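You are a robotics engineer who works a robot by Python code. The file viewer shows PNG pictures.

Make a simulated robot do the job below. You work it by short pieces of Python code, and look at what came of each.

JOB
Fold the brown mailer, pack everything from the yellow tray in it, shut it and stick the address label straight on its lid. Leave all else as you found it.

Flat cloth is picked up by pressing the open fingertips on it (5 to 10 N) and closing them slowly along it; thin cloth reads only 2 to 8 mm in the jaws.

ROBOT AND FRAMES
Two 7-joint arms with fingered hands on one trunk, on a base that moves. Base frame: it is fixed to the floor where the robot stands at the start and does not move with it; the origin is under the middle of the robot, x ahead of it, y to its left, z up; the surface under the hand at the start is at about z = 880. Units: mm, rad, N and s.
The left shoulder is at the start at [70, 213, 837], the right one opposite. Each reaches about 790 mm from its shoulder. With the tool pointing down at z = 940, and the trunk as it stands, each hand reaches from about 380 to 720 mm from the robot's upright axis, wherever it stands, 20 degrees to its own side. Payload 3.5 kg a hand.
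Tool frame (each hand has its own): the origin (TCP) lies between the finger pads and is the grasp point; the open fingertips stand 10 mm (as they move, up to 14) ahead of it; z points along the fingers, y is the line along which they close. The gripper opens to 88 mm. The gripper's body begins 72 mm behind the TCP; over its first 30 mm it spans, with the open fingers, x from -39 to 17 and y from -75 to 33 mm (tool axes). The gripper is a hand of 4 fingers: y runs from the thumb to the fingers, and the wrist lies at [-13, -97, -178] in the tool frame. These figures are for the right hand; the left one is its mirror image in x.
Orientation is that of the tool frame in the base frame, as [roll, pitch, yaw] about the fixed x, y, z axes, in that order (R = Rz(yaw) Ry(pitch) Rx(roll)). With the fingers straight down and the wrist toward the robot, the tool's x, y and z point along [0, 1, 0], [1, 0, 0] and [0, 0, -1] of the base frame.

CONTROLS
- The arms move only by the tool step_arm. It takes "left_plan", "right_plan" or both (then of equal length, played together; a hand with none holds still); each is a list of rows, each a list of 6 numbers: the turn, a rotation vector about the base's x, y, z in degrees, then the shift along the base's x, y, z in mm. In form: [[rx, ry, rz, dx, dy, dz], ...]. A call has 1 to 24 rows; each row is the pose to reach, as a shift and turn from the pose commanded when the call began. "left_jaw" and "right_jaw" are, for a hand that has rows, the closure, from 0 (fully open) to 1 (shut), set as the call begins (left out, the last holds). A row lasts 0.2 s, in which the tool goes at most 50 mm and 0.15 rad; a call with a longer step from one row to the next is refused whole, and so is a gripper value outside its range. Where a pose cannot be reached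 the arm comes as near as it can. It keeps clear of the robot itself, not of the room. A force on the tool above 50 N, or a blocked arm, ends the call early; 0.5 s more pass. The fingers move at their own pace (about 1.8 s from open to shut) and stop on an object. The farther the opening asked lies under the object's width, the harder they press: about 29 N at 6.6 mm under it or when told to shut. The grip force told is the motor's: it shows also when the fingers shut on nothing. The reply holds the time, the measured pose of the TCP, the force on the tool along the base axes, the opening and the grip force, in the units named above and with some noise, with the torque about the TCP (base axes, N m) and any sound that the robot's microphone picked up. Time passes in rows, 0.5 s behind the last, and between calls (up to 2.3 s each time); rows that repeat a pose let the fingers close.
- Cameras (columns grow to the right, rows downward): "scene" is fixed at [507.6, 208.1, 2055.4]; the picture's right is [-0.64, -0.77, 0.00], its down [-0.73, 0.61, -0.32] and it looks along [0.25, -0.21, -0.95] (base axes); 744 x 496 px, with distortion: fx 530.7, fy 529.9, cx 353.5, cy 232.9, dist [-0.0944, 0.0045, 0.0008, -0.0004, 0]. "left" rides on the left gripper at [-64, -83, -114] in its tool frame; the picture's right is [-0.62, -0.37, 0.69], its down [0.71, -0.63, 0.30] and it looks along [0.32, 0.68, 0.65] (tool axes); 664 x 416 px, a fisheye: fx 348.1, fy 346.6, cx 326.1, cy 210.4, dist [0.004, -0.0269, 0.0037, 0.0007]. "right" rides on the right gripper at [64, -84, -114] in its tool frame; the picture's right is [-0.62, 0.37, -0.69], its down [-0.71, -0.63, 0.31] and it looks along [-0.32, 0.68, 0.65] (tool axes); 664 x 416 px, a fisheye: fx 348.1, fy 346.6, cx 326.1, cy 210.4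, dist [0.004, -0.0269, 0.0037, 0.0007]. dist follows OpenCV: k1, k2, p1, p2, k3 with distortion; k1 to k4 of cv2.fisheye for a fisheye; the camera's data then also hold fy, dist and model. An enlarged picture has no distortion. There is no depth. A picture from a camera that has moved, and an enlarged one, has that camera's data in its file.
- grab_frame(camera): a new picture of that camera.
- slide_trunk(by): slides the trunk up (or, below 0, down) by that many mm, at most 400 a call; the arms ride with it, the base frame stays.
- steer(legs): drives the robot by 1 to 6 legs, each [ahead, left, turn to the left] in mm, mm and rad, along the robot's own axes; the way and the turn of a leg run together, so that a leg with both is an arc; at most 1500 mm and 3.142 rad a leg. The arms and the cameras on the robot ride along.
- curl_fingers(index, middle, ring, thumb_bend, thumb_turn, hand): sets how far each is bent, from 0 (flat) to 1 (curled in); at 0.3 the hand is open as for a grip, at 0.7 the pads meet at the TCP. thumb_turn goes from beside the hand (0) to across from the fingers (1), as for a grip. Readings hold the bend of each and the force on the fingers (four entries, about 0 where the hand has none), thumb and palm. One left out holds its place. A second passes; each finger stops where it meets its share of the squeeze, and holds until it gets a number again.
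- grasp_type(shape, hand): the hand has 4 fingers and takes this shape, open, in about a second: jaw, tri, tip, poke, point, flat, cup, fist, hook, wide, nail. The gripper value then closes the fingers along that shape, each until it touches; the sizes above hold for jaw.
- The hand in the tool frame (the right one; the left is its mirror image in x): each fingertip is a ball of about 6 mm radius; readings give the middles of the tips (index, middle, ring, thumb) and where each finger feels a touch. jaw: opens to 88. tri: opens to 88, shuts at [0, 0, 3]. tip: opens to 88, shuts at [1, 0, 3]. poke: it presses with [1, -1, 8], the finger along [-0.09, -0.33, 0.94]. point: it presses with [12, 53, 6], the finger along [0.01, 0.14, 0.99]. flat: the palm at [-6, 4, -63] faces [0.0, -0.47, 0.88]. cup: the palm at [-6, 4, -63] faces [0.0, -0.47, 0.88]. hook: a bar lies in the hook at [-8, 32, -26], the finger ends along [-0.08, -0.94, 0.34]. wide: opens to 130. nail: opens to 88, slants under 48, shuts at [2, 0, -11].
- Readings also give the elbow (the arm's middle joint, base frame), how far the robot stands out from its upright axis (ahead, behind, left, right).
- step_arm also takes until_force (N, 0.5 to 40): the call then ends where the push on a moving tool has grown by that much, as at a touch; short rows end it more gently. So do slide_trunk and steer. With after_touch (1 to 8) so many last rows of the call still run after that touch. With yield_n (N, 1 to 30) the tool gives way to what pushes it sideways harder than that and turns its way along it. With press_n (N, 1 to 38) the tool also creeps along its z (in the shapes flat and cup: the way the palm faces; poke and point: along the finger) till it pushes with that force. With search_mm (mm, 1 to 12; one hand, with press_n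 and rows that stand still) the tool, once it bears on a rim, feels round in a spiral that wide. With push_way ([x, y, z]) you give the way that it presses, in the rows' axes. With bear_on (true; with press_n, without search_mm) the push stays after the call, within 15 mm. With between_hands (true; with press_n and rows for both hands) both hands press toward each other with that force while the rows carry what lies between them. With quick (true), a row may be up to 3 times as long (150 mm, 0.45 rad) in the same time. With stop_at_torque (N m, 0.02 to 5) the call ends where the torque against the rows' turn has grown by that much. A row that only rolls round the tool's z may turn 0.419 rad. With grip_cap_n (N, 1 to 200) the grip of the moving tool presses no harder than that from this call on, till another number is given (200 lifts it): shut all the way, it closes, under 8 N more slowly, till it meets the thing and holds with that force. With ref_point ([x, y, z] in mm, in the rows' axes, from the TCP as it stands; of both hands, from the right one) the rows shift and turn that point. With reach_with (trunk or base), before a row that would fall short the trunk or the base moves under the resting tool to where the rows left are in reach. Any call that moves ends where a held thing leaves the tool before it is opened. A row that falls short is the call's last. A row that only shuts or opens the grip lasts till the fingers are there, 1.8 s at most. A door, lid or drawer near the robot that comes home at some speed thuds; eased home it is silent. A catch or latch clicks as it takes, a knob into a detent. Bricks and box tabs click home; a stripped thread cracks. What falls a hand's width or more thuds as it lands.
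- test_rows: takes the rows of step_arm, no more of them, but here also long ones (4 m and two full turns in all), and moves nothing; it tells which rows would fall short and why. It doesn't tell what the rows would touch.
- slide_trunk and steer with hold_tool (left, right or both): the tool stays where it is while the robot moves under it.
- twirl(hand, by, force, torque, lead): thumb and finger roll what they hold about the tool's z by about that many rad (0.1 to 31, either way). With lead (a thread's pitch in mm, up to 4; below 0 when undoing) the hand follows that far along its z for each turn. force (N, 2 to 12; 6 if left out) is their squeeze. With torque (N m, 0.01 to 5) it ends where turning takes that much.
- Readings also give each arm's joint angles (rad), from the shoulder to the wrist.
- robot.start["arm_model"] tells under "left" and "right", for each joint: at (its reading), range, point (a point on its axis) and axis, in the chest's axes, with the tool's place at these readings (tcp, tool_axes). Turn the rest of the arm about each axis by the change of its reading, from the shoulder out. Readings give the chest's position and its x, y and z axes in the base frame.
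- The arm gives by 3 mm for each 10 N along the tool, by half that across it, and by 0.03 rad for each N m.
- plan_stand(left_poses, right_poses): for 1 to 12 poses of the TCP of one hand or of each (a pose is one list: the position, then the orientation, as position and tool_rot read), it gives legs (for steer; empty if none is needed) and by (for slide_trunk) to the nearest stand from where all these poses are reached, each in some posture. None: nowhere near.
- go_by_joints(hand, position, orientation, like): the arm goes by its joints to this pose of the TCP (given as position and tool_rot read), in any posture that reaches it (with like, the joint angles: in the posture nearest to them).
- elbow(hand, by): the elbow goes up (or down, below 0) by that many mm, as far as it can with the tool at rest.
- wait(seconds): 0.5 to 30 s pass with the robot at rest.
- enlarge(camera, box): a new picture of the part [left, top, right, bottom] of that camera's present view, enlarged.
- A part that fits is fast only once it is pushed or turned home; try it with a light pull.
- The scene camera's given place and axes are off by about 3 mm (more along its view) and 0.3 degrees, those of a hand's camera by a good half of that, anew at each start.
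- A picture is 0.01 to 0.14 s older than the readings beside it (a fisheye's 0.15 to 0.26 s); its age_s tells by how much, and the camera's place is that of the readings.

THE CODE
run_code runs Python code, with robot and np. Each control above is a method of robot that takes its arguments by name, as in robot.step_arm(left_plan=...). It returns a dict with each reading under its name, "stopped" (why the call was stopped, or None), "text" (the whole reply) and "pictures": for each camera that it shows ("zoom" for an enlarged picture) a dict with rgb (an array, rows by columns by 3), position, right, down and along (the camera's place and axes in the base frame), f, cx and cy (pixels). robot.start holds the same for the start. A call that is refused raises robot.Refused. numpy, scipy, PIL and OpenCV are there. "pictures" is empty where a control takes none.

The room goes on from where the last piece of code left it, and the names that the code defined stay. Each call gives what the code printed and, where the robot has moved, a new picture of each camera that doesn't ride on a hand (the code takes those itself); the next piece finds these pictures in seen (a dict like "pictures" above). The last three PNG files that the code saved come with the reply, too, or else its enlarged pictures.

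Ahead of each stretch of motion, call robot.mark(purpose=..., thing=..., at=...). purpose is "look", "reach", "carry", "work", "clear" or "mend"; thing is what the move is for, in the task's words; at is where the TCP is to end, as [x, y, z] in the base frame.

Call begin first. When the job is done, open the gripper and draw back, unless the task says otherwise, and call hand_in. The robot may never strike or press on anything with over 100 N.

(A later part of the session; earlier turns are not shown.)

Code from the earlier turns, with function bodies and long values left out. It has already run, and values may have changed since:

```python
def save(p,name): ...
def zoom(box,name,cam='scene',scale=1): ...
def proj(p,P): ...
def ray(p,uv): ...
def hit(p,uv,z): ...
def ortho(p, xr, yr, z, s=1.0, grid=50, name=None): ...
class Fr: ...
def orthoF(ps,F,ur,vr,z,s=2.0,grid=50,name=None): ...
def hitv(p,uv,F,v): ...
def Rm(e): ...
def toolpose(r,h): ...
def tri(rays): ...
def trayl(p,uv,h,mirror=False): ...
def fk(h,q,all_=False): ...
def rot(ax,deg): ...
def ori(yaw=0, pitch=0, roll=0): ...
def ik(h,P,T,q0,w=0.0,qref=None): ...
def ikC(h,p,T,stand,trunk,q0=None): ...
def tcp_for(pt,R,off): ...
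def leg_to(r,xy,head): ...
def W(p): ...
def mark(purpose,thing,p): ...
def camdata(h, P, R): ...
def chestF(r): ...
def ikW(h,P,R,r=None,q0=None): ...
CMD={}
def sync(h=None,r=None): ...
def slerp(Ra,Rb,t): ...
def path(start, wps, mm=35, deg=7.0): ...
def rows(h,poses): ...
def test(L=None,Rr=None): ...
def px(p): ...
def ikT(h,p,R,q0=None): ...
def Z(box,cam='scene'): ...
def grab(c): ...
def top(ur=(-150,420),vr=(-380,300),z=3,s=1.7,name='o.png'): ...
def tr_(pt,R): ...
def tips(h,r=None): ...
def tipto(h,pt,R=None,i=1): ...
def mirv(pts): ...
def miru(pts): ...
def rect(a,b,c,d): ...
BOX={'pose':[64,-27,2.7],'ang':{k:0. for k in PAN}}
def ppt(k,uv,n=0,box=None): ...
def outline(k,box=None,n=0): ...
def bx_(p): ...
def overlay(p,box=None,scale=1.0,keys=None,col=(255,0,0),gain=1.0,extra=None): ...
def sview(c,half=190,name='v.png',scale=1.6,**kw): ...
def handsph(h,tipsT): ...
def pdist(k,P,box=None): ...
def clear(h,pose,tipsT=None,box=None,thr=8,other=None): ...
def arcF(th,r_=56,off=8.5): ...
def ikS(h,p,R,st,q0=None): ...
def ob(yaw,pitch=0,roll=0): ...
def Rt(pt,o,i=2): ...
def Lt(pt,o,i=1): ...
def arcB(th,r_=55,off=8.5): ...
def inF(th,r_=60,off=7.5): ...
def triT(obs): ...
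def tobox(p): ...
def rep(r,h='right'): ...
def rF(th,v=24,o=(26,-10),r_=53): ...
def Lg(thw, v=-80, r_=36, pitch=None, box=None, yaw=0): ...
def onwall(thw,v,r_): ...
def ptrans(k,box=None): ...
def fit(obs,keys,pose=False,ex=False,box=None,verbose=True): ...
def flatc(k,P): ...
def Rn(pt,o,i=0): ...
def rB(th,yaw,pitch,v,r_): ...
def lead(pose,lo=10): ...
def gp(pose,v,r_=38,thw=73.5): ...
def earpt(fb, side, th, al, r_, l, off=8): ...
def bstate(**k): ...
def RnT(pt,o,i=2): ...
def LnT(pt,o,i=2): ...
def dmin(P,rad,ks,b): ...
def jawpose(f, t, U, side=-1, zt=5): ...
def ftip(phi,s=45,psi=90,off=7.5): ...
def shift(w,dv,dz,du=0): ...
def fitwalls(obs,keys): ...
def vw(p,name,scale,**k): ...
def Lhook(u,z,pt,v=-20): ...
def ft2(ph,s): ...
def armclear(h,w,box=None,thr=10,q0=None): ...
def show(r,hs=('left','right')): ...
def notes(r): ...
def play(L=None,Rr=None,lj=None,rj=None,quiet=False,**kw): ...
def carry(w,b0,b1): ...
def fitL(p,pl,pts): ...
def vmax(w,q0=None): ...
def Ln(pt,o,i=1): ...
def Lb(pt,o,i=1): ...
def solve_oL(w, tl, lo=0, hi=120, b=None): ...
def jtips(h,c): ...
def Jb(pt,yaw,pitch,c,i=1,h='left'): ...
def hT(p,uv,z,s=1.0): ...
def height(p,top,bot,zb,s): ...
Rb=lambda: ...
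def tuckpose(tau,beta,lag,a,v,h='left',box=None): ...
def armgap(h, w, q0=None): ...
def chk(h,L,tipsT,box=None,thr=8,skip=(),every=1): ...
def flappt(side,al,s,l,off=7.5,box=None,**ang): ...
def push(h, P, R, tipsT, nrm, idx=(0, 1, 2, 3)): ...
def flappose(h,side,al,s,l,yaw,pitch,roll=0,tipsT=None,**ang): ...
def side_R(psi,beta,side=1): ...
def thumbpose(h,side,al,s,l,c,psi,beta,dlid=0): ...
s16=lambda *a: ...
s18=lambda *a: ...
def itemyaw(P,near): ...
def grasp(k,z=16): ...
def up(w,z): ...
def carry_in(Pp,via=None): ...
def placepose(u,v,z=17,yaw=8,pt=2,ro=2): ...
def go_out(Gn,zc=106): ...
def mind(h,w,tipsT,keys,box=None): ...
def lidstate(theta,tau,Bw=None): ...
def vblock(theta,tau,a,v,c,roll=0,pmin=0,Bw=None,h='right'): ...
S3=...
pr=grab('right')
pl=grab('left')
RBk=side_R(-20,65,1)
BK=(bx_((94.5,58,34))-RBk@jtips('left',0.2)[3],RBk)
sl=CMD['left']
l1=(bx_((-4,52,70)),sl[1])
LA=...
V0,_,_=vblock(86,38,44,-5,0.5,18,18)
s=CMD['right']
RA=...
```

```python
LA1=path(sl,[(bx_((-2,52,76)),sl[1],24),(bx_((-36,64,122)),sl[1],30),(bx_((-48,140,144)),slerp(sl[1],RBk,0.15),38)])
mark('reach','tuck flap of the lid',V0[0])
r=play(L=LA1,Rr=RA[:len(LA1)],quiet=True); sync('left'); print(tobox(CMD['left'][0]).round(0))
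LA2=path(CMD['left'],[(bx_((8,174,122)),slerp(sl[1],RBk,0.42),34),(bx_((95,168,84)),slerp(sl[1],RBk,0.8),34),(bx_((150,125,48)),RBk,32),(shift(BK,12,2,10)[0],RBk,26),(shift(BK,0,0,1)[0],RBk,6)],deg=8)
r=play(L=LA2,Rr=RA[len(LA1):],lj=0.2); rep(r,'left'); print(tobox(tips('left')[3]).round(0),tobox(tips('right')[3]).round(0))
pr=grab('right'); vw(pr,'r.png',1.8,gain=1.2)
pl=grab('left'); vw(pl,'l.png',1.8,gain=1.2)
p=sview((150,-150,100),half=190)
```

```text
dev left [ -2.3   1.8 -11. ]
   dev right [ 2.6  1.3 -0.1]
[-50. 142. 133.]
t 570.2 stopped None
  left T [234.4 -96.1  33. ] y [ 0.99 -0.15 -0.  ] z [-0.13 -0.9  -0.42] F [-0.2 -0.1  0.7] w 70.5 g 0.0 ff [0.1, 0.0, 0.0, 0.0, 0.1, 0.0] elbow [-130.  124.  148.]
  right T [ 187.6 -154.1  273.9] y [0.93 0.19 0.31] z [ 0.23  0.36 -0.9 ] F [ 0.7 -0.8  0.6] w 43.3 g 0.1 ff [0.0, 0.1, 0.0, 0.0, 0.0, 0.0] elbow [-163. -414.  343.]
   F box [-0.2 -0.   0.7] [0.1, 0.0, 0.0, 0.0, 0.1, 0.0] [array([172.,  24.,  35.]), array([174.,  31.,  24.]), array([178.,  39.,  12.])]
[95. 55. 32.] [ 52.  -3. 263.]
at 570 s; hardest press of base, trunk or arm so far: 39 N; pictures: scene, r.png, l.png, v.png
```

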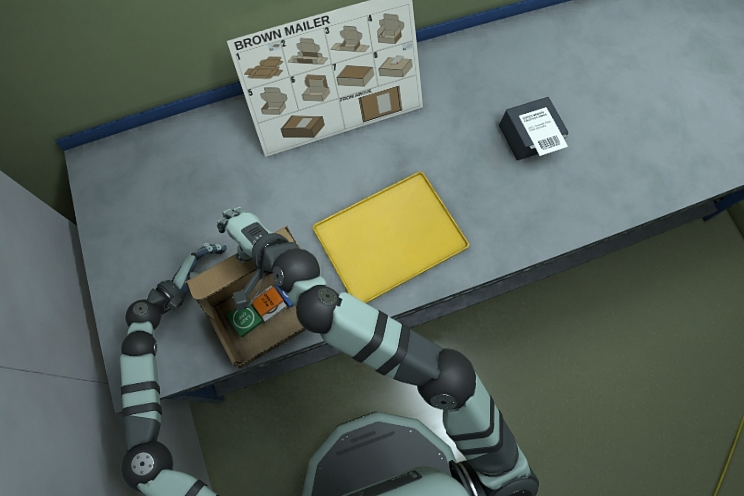

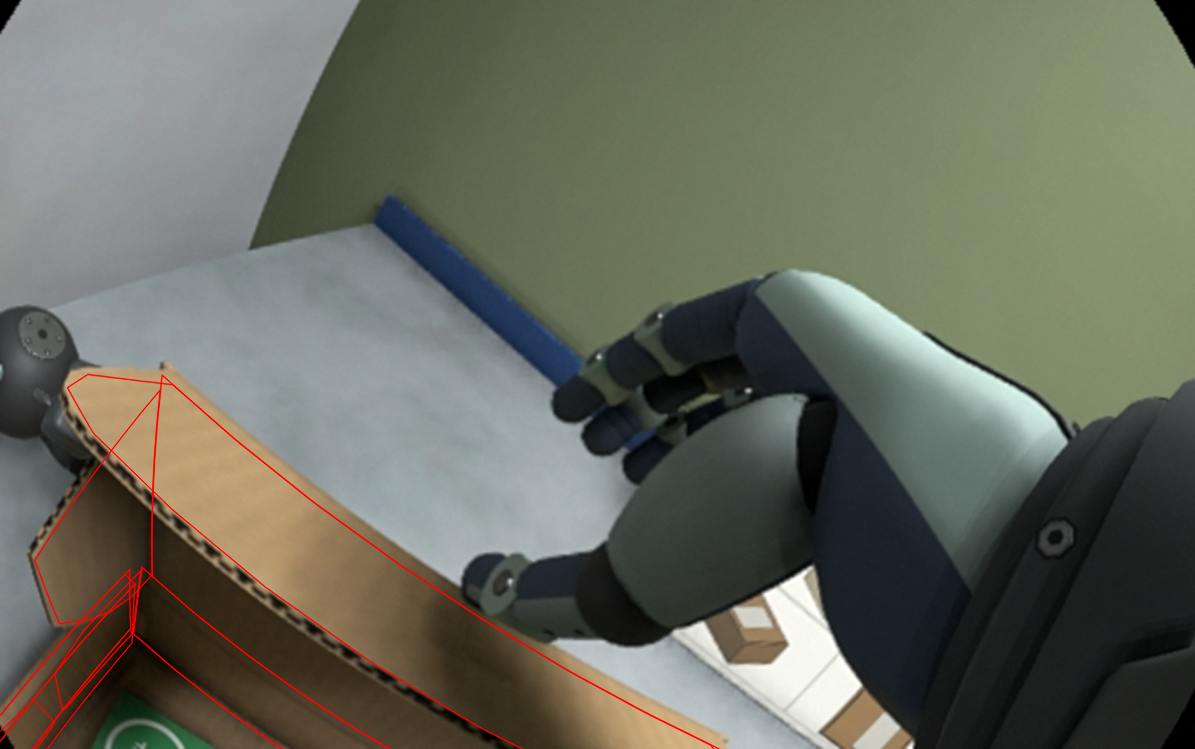

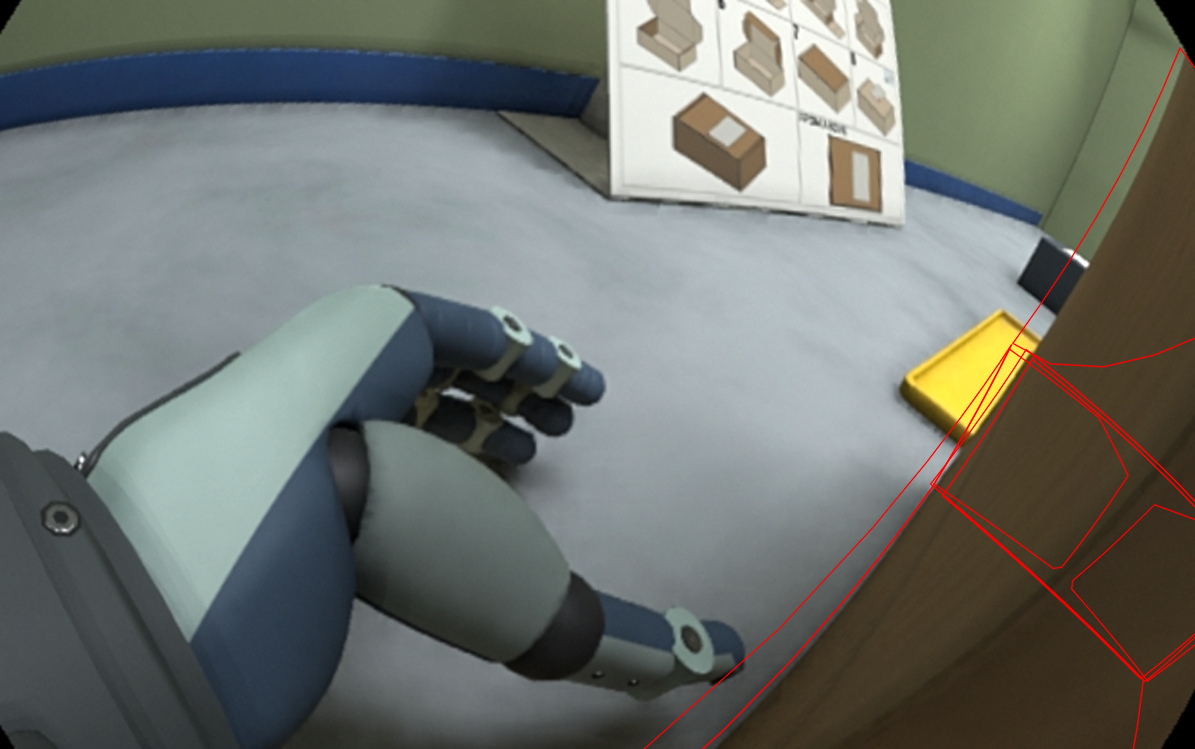

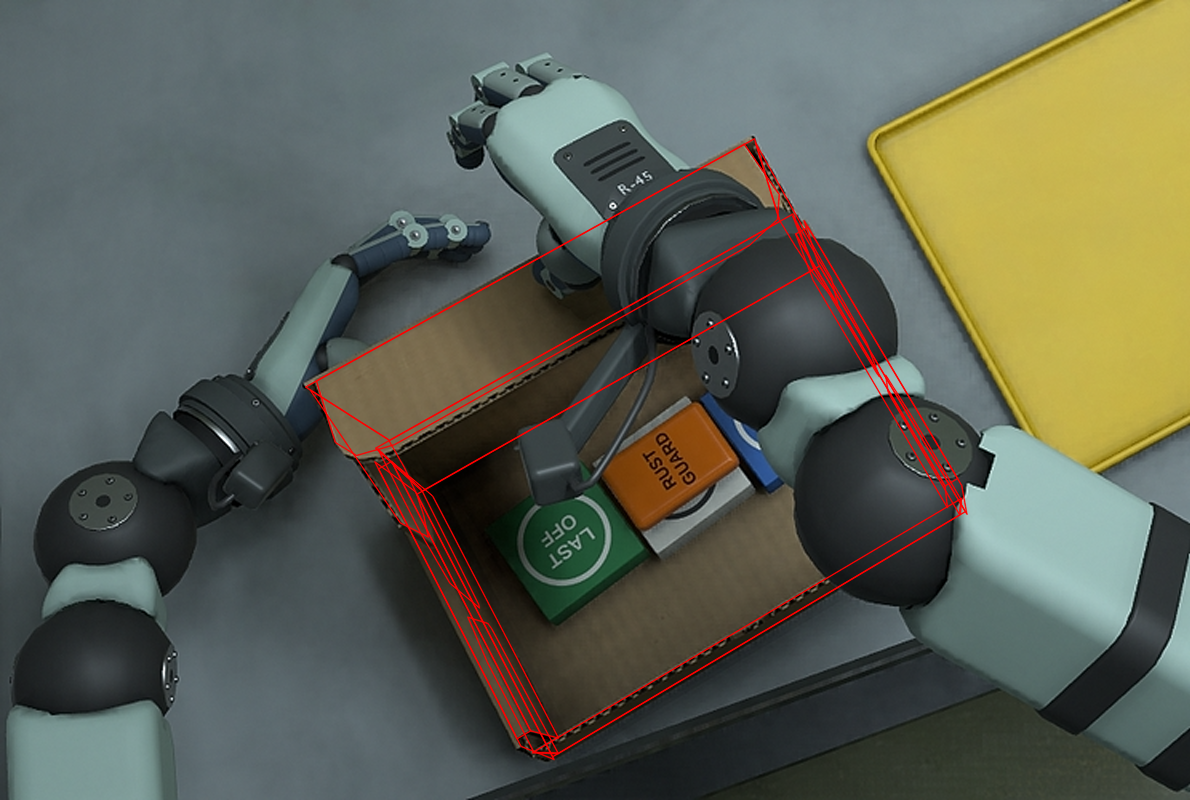

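```python
def vb(th,ta,a=46,pmin=18,**k): return vblock(th,ta,a,-5,0.5,18,pmin,**k)
S=[vb(th,ta)[0] for th,ta in [(86,52),(85,64),(79,75),(68,83),(56,89)]]
Rr=path(CMD['right'],[(w[0],w[1],11) for w in S]); print(len(Rr))
mark('work','lid of the mailer (shut it)',S[-1][0])
r=play(Rr=Rr); rep(r,'right'); print(tobox(tips('right')[3]).round(0), r['left_ft_force'])
b=vb(56,89)[1]
pr=grab('right'); vw(pr,'r.png',1.8,box=b,gain=1.2)
pl=grab('left'); vw(pl,'l.png',1.8,box=b,gain=1.2)
p=sview((120,-165,100),half=150,box=b)
```

```text
15
t 573.5 stopped None
  right T [  93.2 -172.9  193.4] y [0.93 0.19 0.33] z [ 0.25  0.36 -0.9 ] F [-1.3 -0.5  2.9] w 46.6 g 0.1 ff [0.0, 0.1, 0.1, 0.1, 3.9, 0.0] elbow [-176. -506.  361.]
  > right_touch: [-, -, -, [-4.5, -32.5, 9.4]]
   F box [-1.4 -0.2  2.9] [0.0, 0.1, 0.1, 0.1, 3.9, 0.0] [array([  9.,   2., 200.]), array([ 11., -12., 197.]), array([ 11., -25., 196.])]
[-45.  -3. 181.] [-0.5, 0.5, 0.8]
at 574 s; hardest press of base, trunk or arm so far: 39 N; pictures: scene, r.png, l.png, v.png
```

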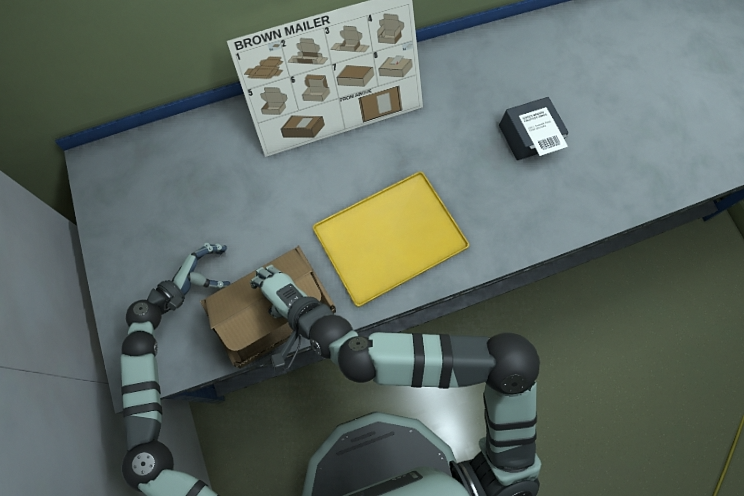

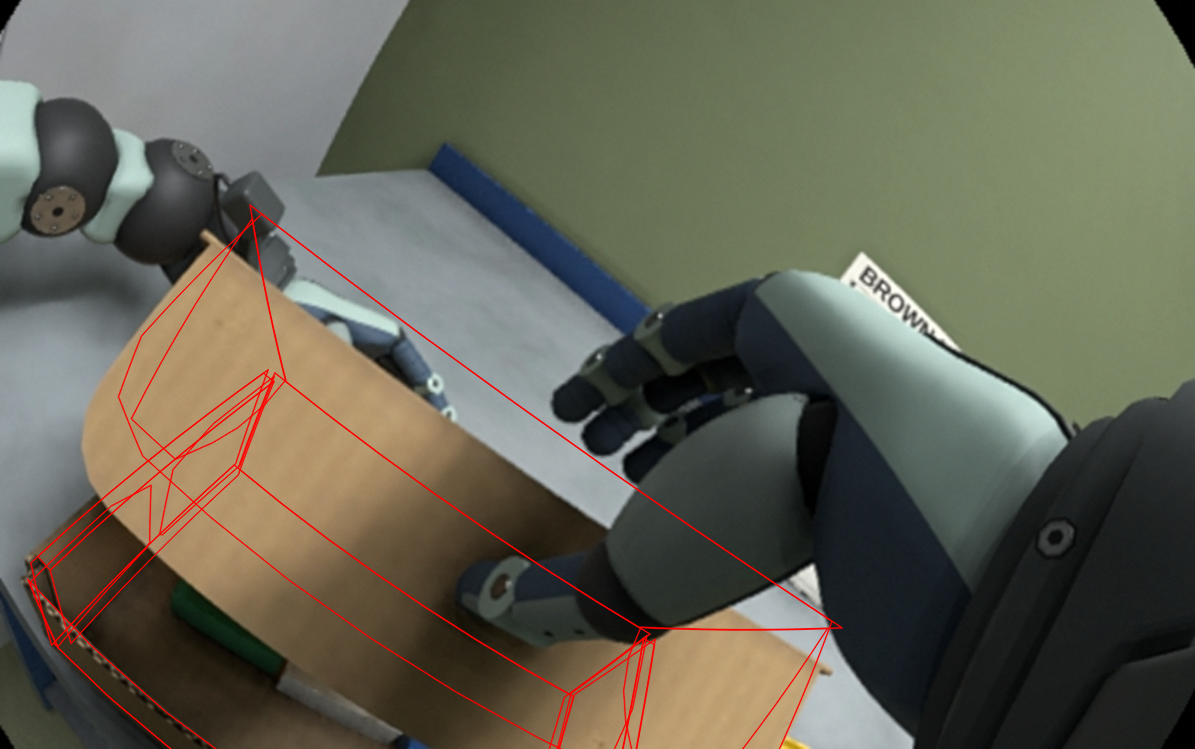

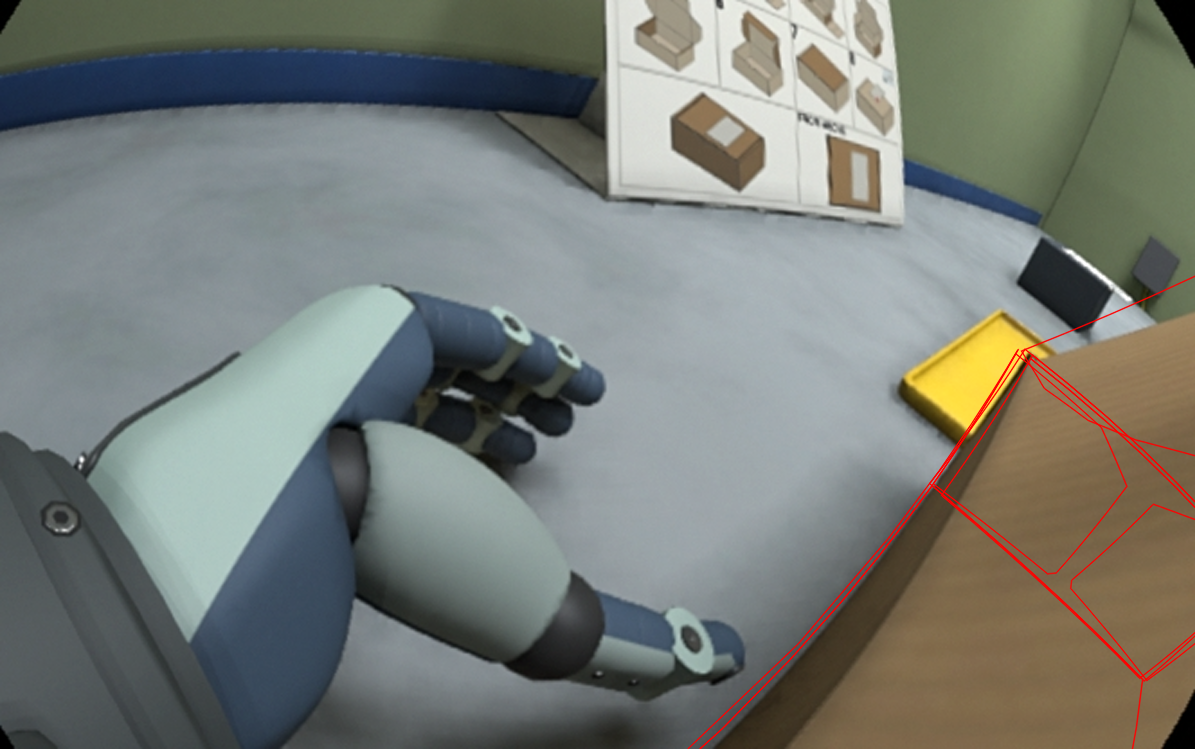

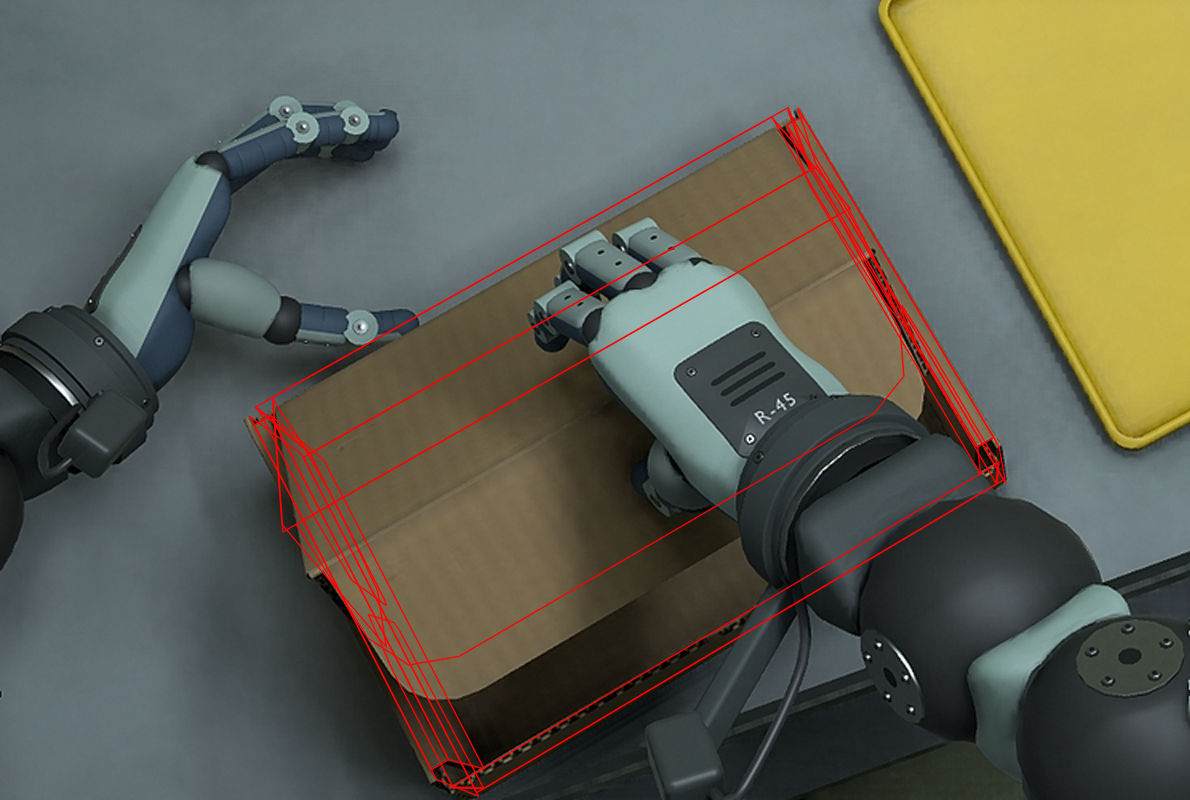

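```python
BOX['ang'].update(B=89,lid=42,tuck=78)
fit([(p,'lid',(300.5,108),s16(307,573)),(p,'lid',(300.5,-108),s16(868,254)),(p,'tuck',(370,81),s16(478,692)),(p,'lid',(151.5,-108),s16(778,127)),
     (pr,'lid',(300.5,108),s18(204,233)),(pr,'tuck',(363.5,96.5),s18(84,452))],['B','lid','tuck'])
print('theta',180-BOX['ang']['B']-BOX['ang']['lid'])
Rl,tl_=ptrans('tuck'); print('thumb in tuck',((tips('right')[3]-tl_)@Rl).round(1)); Rl,tl_=ptrans('lid'); print('fingers in lid',((tips('right')[:3]-tl_)@Rl).round(1))
print(tobox(ppt('tuck',(370,0))).round(0),tobox(ppt('tuck',(300.5,0))).round(0))
vw(pr,'r.png',1.8,gain=1.2,keys=['lid','tuck','F'])
pa=sview(tuple(bx_((10,-106,110))),half=70,keys=[],name='v.png')
pb=sview(tuple(bx_((10,106,110))),half=70,keys=[],name='l.png')
```

```text
{'B': 91.3, 'lid': 37.3, 'tuck': 89.3} [ 110.  -165.3   11.3] dz,pitch,roll(right up) [0 0 0] res mm [ 0.3  0.4  1.8 -1.5  1.2 -0.7 -0.   0.5  0.8  1.5 -0.1 -0.8]
theta 51.39466683142454
thumb in tuck [329.5  -3.1  -7.3]
fingers in lid [[289.1   2.  -25.6]
 [285.8 -11.5 -25.7]
 [284.8 -25.5 -25. ]]
[-73.  -0. 150.] [-18.  -0. 193.]
at 574 s; hardest press of base, trunk or arm so far: 39 N; pictures: r.png, v.png, l.png
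```

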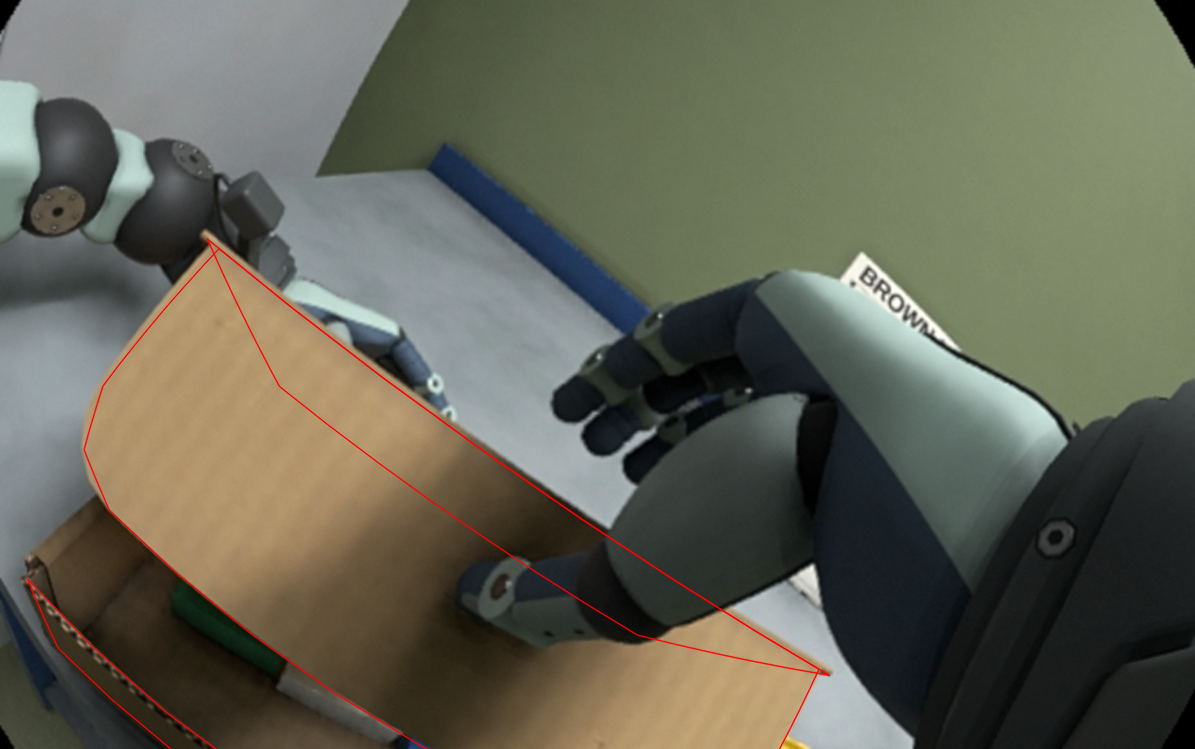

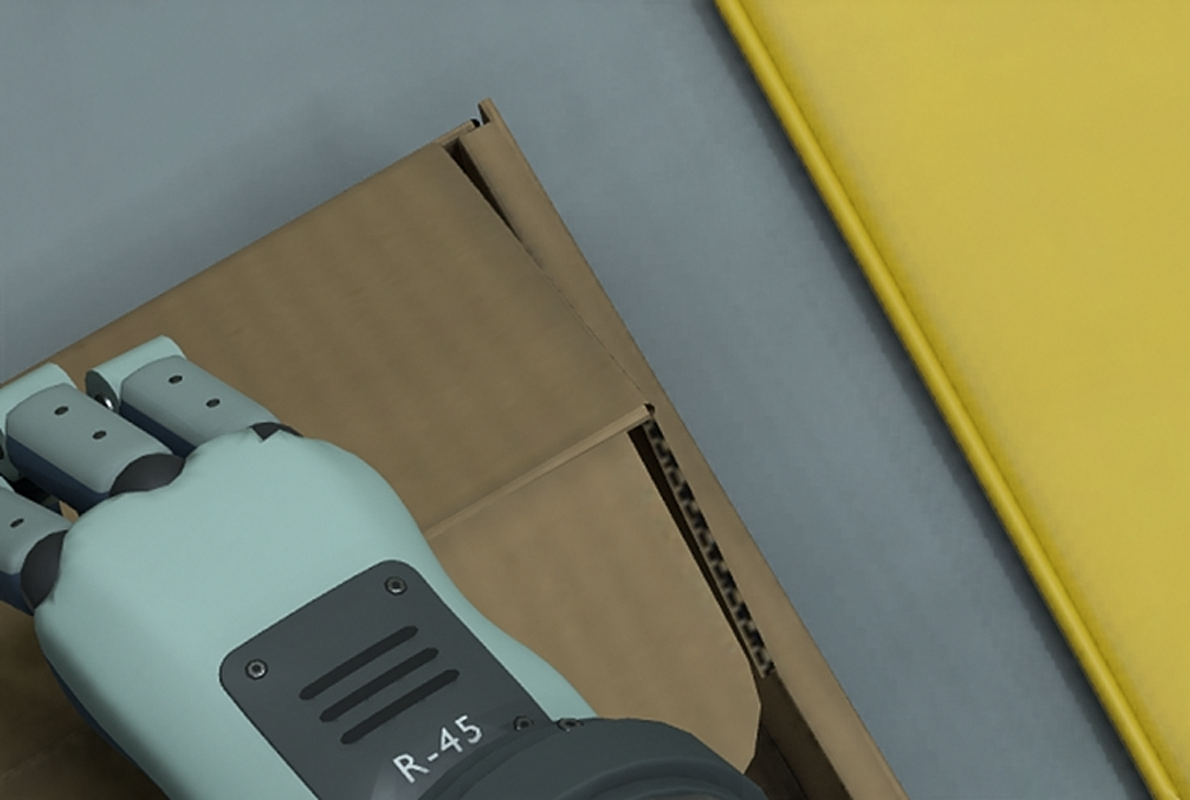

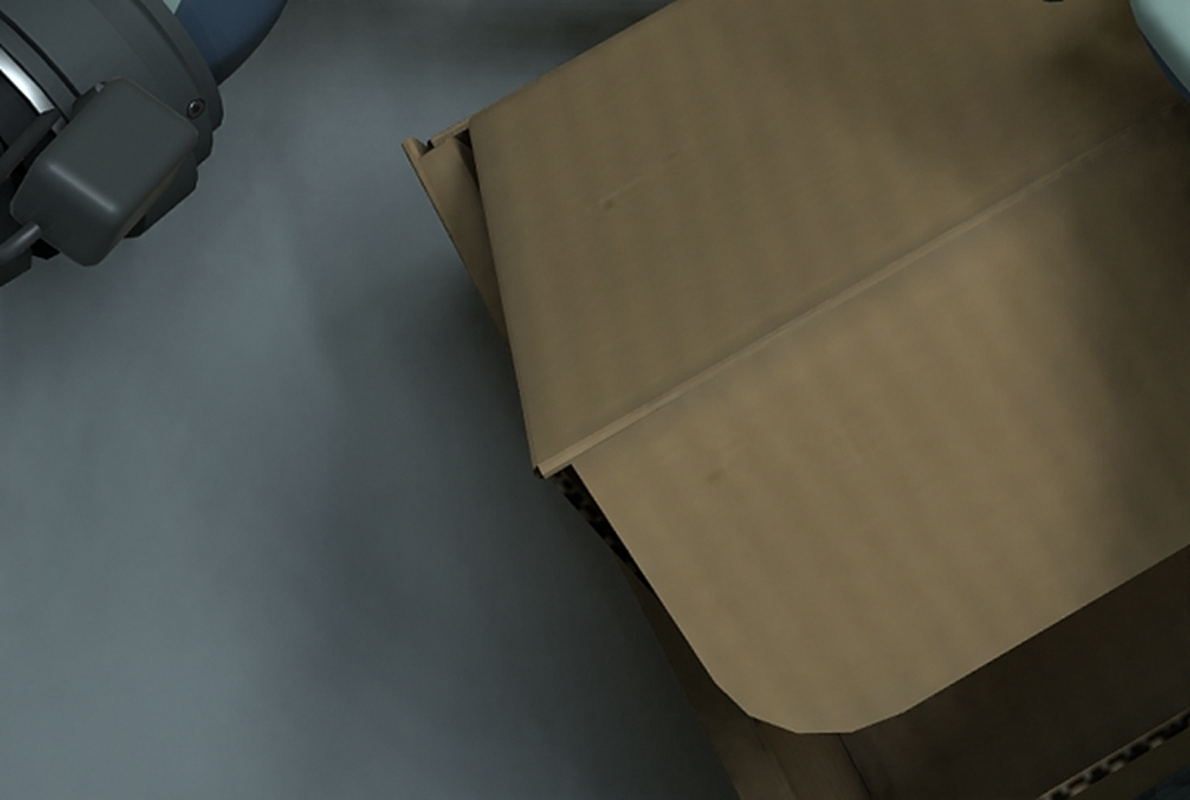

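```python
S=[vb(th,ta,30,pm,Bw=Bw)[0] for th,ta,pm,Bw in [(46,93,23,89),(40,97,29,86.5),(35,100,34,85)]]
print([tobox(w[0]).round(0) for w in S],tobox(CMD['right'][0]).round(0))
Rr=path(CMD['right'],[(w[0],w[1],9) for w in S]); print(len(Rr))
mark('work','lid and tuck flap of the mailer',S[-1][0])
r=play(Rr=Rr); rep(r,'right'); print(tobox(tips('right')[3]).round(0), r['left_ft_force'],r['left_finger forces'])
b=vb(35,100,Bw=85)[1]
pr=grab('right'); vw(pr,'r.png',1.8,box=b,gain=1.2,keys=['lid','tuck','F'])
p=sview((110,-165,100),half=130,box=b,keys=['lid','tuck','F'])
```

```text
[array([-26.,  -6., 180.]), array([-32.,  -6., 167.]), array([-36.,  -6., 155.])] [-19.  -6. 192.]
6
t 575.2 stopped None
  right T [  76.8 -178.6  155.3] y [0.81 0.16 0.56] z [ 0.46  0.4  -0.79] F [-2.5 -1.1  2.6] w 43.7 g 0.2 ff [0.0, 0.0, 0.0, 0.0, 3.2, 0.0] elbow [-168. -515.  353.]
  > left_touch: [-, -, -, [-3.2, -46.6, 9.1]]
  > right_touch: [-, -, -, [-5.2, -31.0, 9.1]]
   F box [-2.6 -0.6  2.6] [0.0, 0.0, 0.0, 0.0, 3.2, 0.0] [array([-11.,  -0., 169.]), array([ -8., -14., 167.]), array([ -8., -28., 166.])]
[-57.  -7. 137.] [0.1, -0.4, 0.3] [0.1, 0.0, 0.0, 0.0, 0.6, 0.0]
at 575 s; hardest press of base, trunk or arm so far: 39 N; pictures: scene, r.png, v.png
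```

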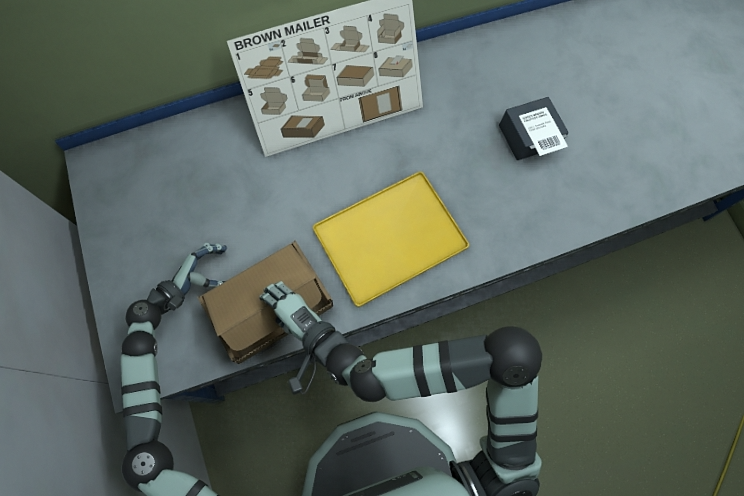

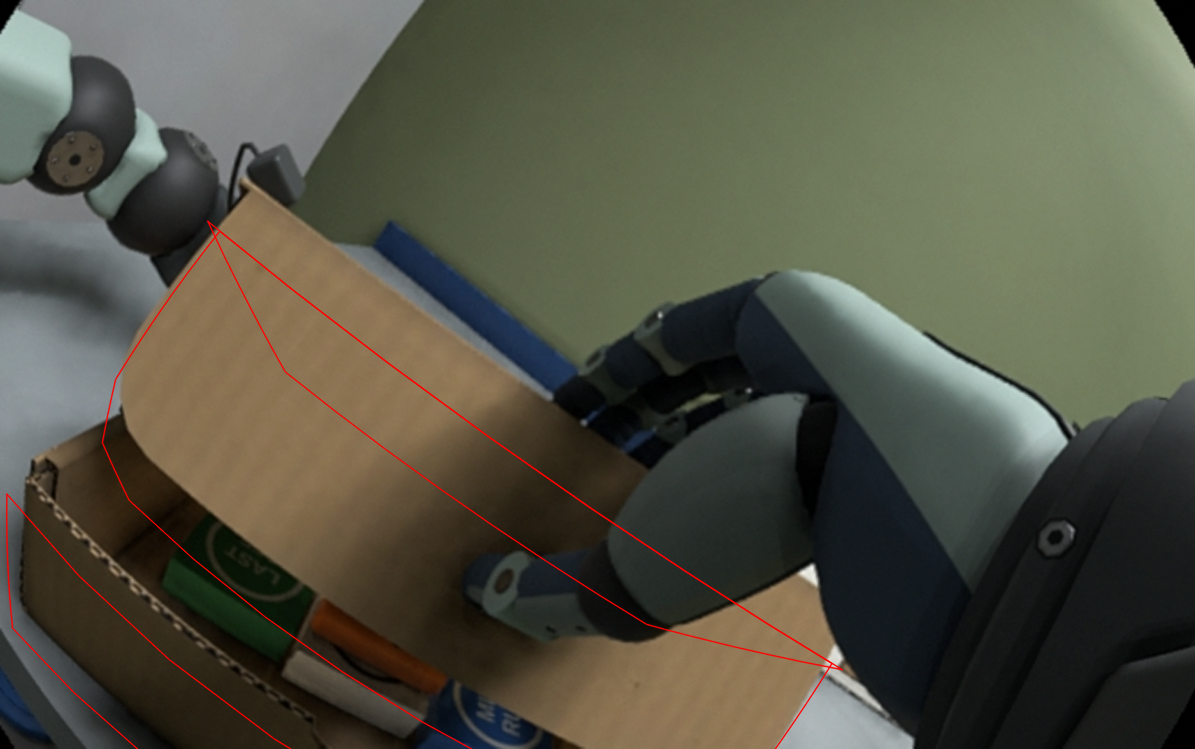

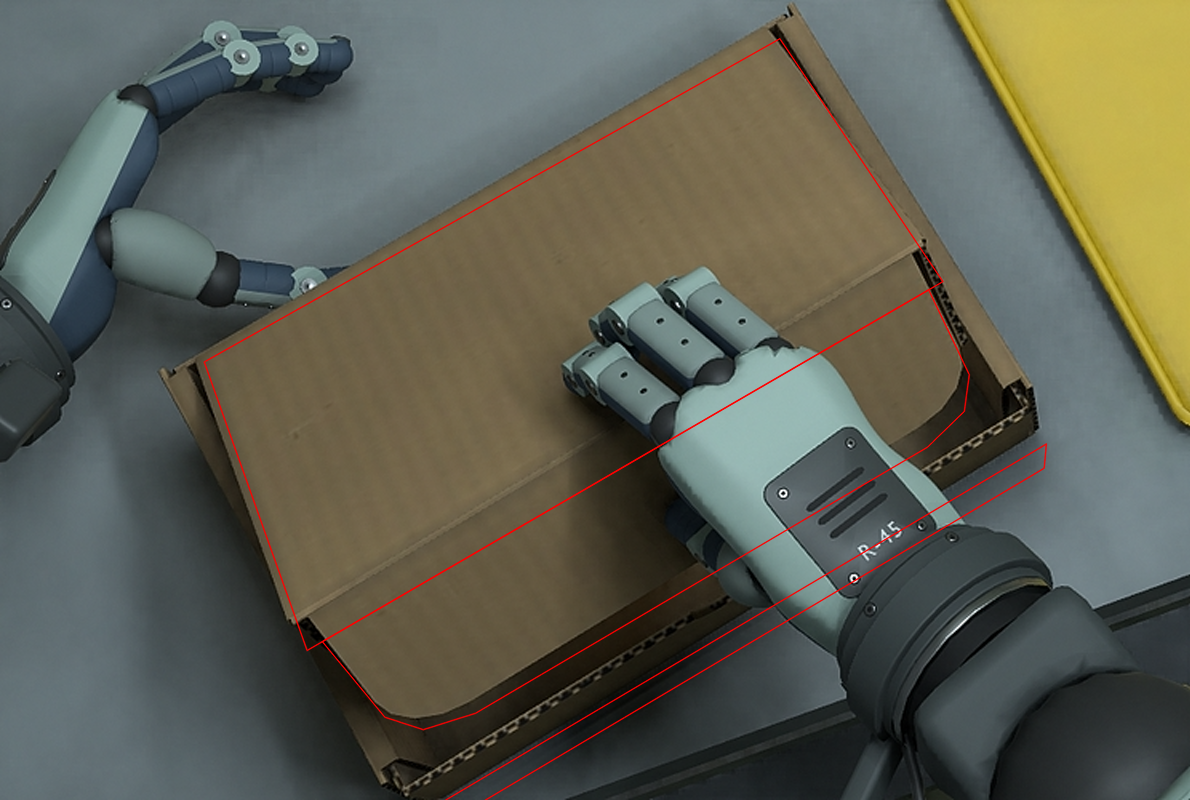

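```python
BOX['ang'].update(B=88,lid=53,tuck=95); BOX['pose'][0]+=10
fit([(p,'oR',(78,-194.5),s16(790,7)),(p,'oL',(78,194.5),s16(164,373)),(p,'oR',(-78,-194.5),s16(1030,385)),(p,'oL',(-78,194.5),s16(382,783)),
     (p,'lid',(300.5,108),s16(292,622)),(p,'lid',(300.5,-108),s16(922,242)),(p,'lid',(151.5,-108),s16(772,27)),(p,'lid',(151.5,108),s16(197,358)),(p,'tuck',(370,81),s16(465,706)),
     (p,'F',(-151.5,115.5),s16(398,795)),(p,'F',(-151.5,-115.5),s16(1028,408)),
     (pr,'lid',(300.5,108),s18(245,182)),(pr,'tuck',(363.5,96.5),s18(126,428)),(pr,'F',(-151.5,115.5),s18(28,480))],['B','lid','tuck','F'],pose=True)
def state():
    print('theta',round(180-BOX['ang']['B']-BOX['ang']['lid'],1))
    Rl,tl_=ptrans('tuck'); print('thumb in tuck',((tips('right')[3]-tl_)@Rl).round(1)); Rl,tl_=ptrans('lid'); print('fingers in lid',((tips('right')[:3]-tl_)@Rl).round(1).tolist())
    H=tobox(ppt('lid',(151.5,0))); tp=tobox(ppt('tuck',(370,0))); print('tip',tp.round(0),'r',np.linalg.norm(tp-H).round(1),'entry u',(H[0]-np.linalg.norm(tp-H)).round(1),'wall top',tobox(ppt('F',(-151.5,40))).round(1))
state()
vw(pr,'r.png',1.8,gain=1.2,keys=['lid','tuck','F']); vw(p,'v.png',1.6,keys=['lid','tuck','F'])
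```

```text
{'B': 91.0, 'lid': 49.8, 'tuck': 98.2, 'F': 85.2} [ 120.6 -162.8   12.2] dz,pitch,roll(right up) [0 0 0] res mm [ 0.2 -0.4 -0.  -1.3 -0.6  1.8  1.2 -0.  -1.3 -0.1  0.1 -0.  -1.3  0.6  0.1  0.8  0.5 -1.5  1.3 -1.2  0.1  0.1 -1.4  2.8 -1.6 -6.1  0.4  1.3]
theta 39.3
thumb in tuck [343.6  -6.   -6.7]
fingers in lid [[284.9, -0.4, -9.9], [281.7, -14.0, -10.1], [280.9, -27.8, -9.3]]
tip [-76.   0. 111.] r 155.2 entry u -80.0 wall top [-82.8  40.   76.2]
at 575 s; hardest press of base, trunk or arm so far: 39 N; pictures: r.png, v.png
```

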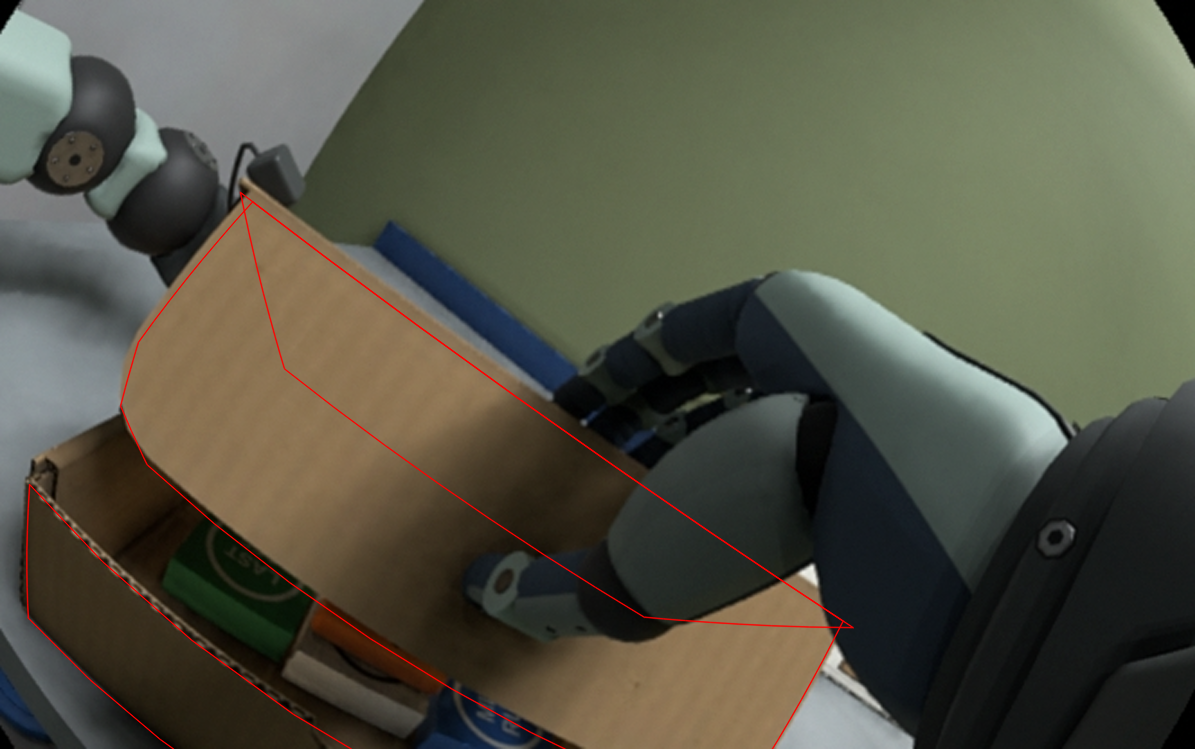

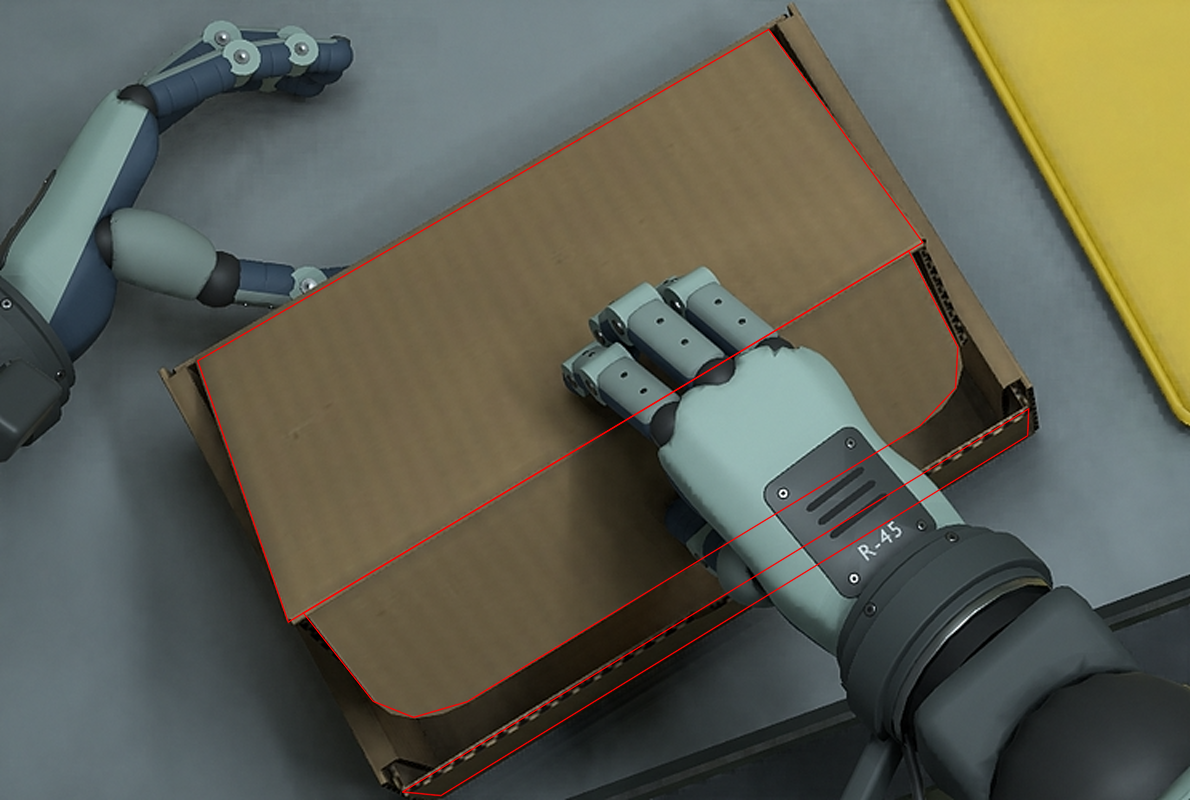

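```python
SS=[vb(th,ta,43,pm,Bw=90) for th,ta,pm in [(37,103,35),(32,106,39),(27,107,43),(21,106,48)]]
S=[x[0] for x in SS]; print([(tobox(x[0][0]).round(0),x[2]) for x in SS],tobox(CMD['right'][0]).round(0))
chk('right',S,jtips('right',0.5),[x[1] for x in SS],5)
Rr=path(CMD['right'],[(w[0],w[1],8) for w in S]); print(len(Rr))
mark('work','tuck flap into the front wall',S[-1][0])
r=play(Rr=Rr); rep(r,'right'); print(tobox(tips('right')[3]).round(0), r['left_ft_force'],r['left_finger forces'])
b=SS[-1][1]
pr=grab('right'); vw(pr,'r.png',1.8,box=b,gain=1.2,keys=['lid','tuck','F'])
p=sview((110,-165,100),half=130,box=b,keys=['lid','tuck','F'])
```

```text
[(array([-45.,  -6., 148.]), np.float64(35.0)), (array([-48.,  -6., 136.]), np.float64(39.0)), (array([-52.,  -6., 124.]), np.float64(43.0)), (array([-56.,  -6., 110.]), np.float64(48.5))] [-47.  -5. 155.]
0 [-45.  -6. 148.] e 0 vmax -255 gap 309 {'lid:idx': 3, 'lid:mid': 1, 'lid:ring': 1, 'tuck:thumb': 0} {}
1 [-48.  -6. 136.] e 0 vmax -257 gap 307 {'lid:idx': 2, 'lid:mid': 1, 'lid:ring': 1, 'tuck:thumb': 0} {}
2 [-52.  -6. 124.] e 0 vmax -259 gap 306 {'lid:idx': 2, 'lid:mid': 1, 'lid:ring': 0, 'tuck:thumb': 0} {}
3 [-56.  -6. 110.] e 0 vmax -260 gap 307 {'F:thumb': 5, 'lid:idx': 2, 'lid:mid': 1, 'lid:ring': 0, 'tuck:thumb': 0} {}
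7
t 577.1 stopped None
  right T [  68.1 -181.   110.1] y [0.65 0.14 0.75] z [ 0.63  0.45 -0.63] F [-3.4 -0.9  1.7] w 44.0 g 0.0 ff [0.0, 0.0, 0.1, 0.0, 3.0, 0.1] elbow [-137. -494.  329.]
  > left_touch: [-, -, -, [-3.9, -46.6, 9.3]]
  > right_touch: [-, -, -, [-2.3, -25.5, 6.8]]
   F box [-3.5 -0.2  1.7] [0.0, 0.0, 0.1, 0.0, 3.0, 0.1] [array([-35.,  -1., 129.]), array([-32., -14., 128.]), array([-31., -28., 127.])]
[-72.  -7.  88.] [2.0, -0.4, -0.3] [0.1, 0.0, 0.1, 0.1, 1.8, 0.0]
at 577 s; hardest press of base, trunk or arm so far: 39 N; pictures: scene, r.png, v.png
```

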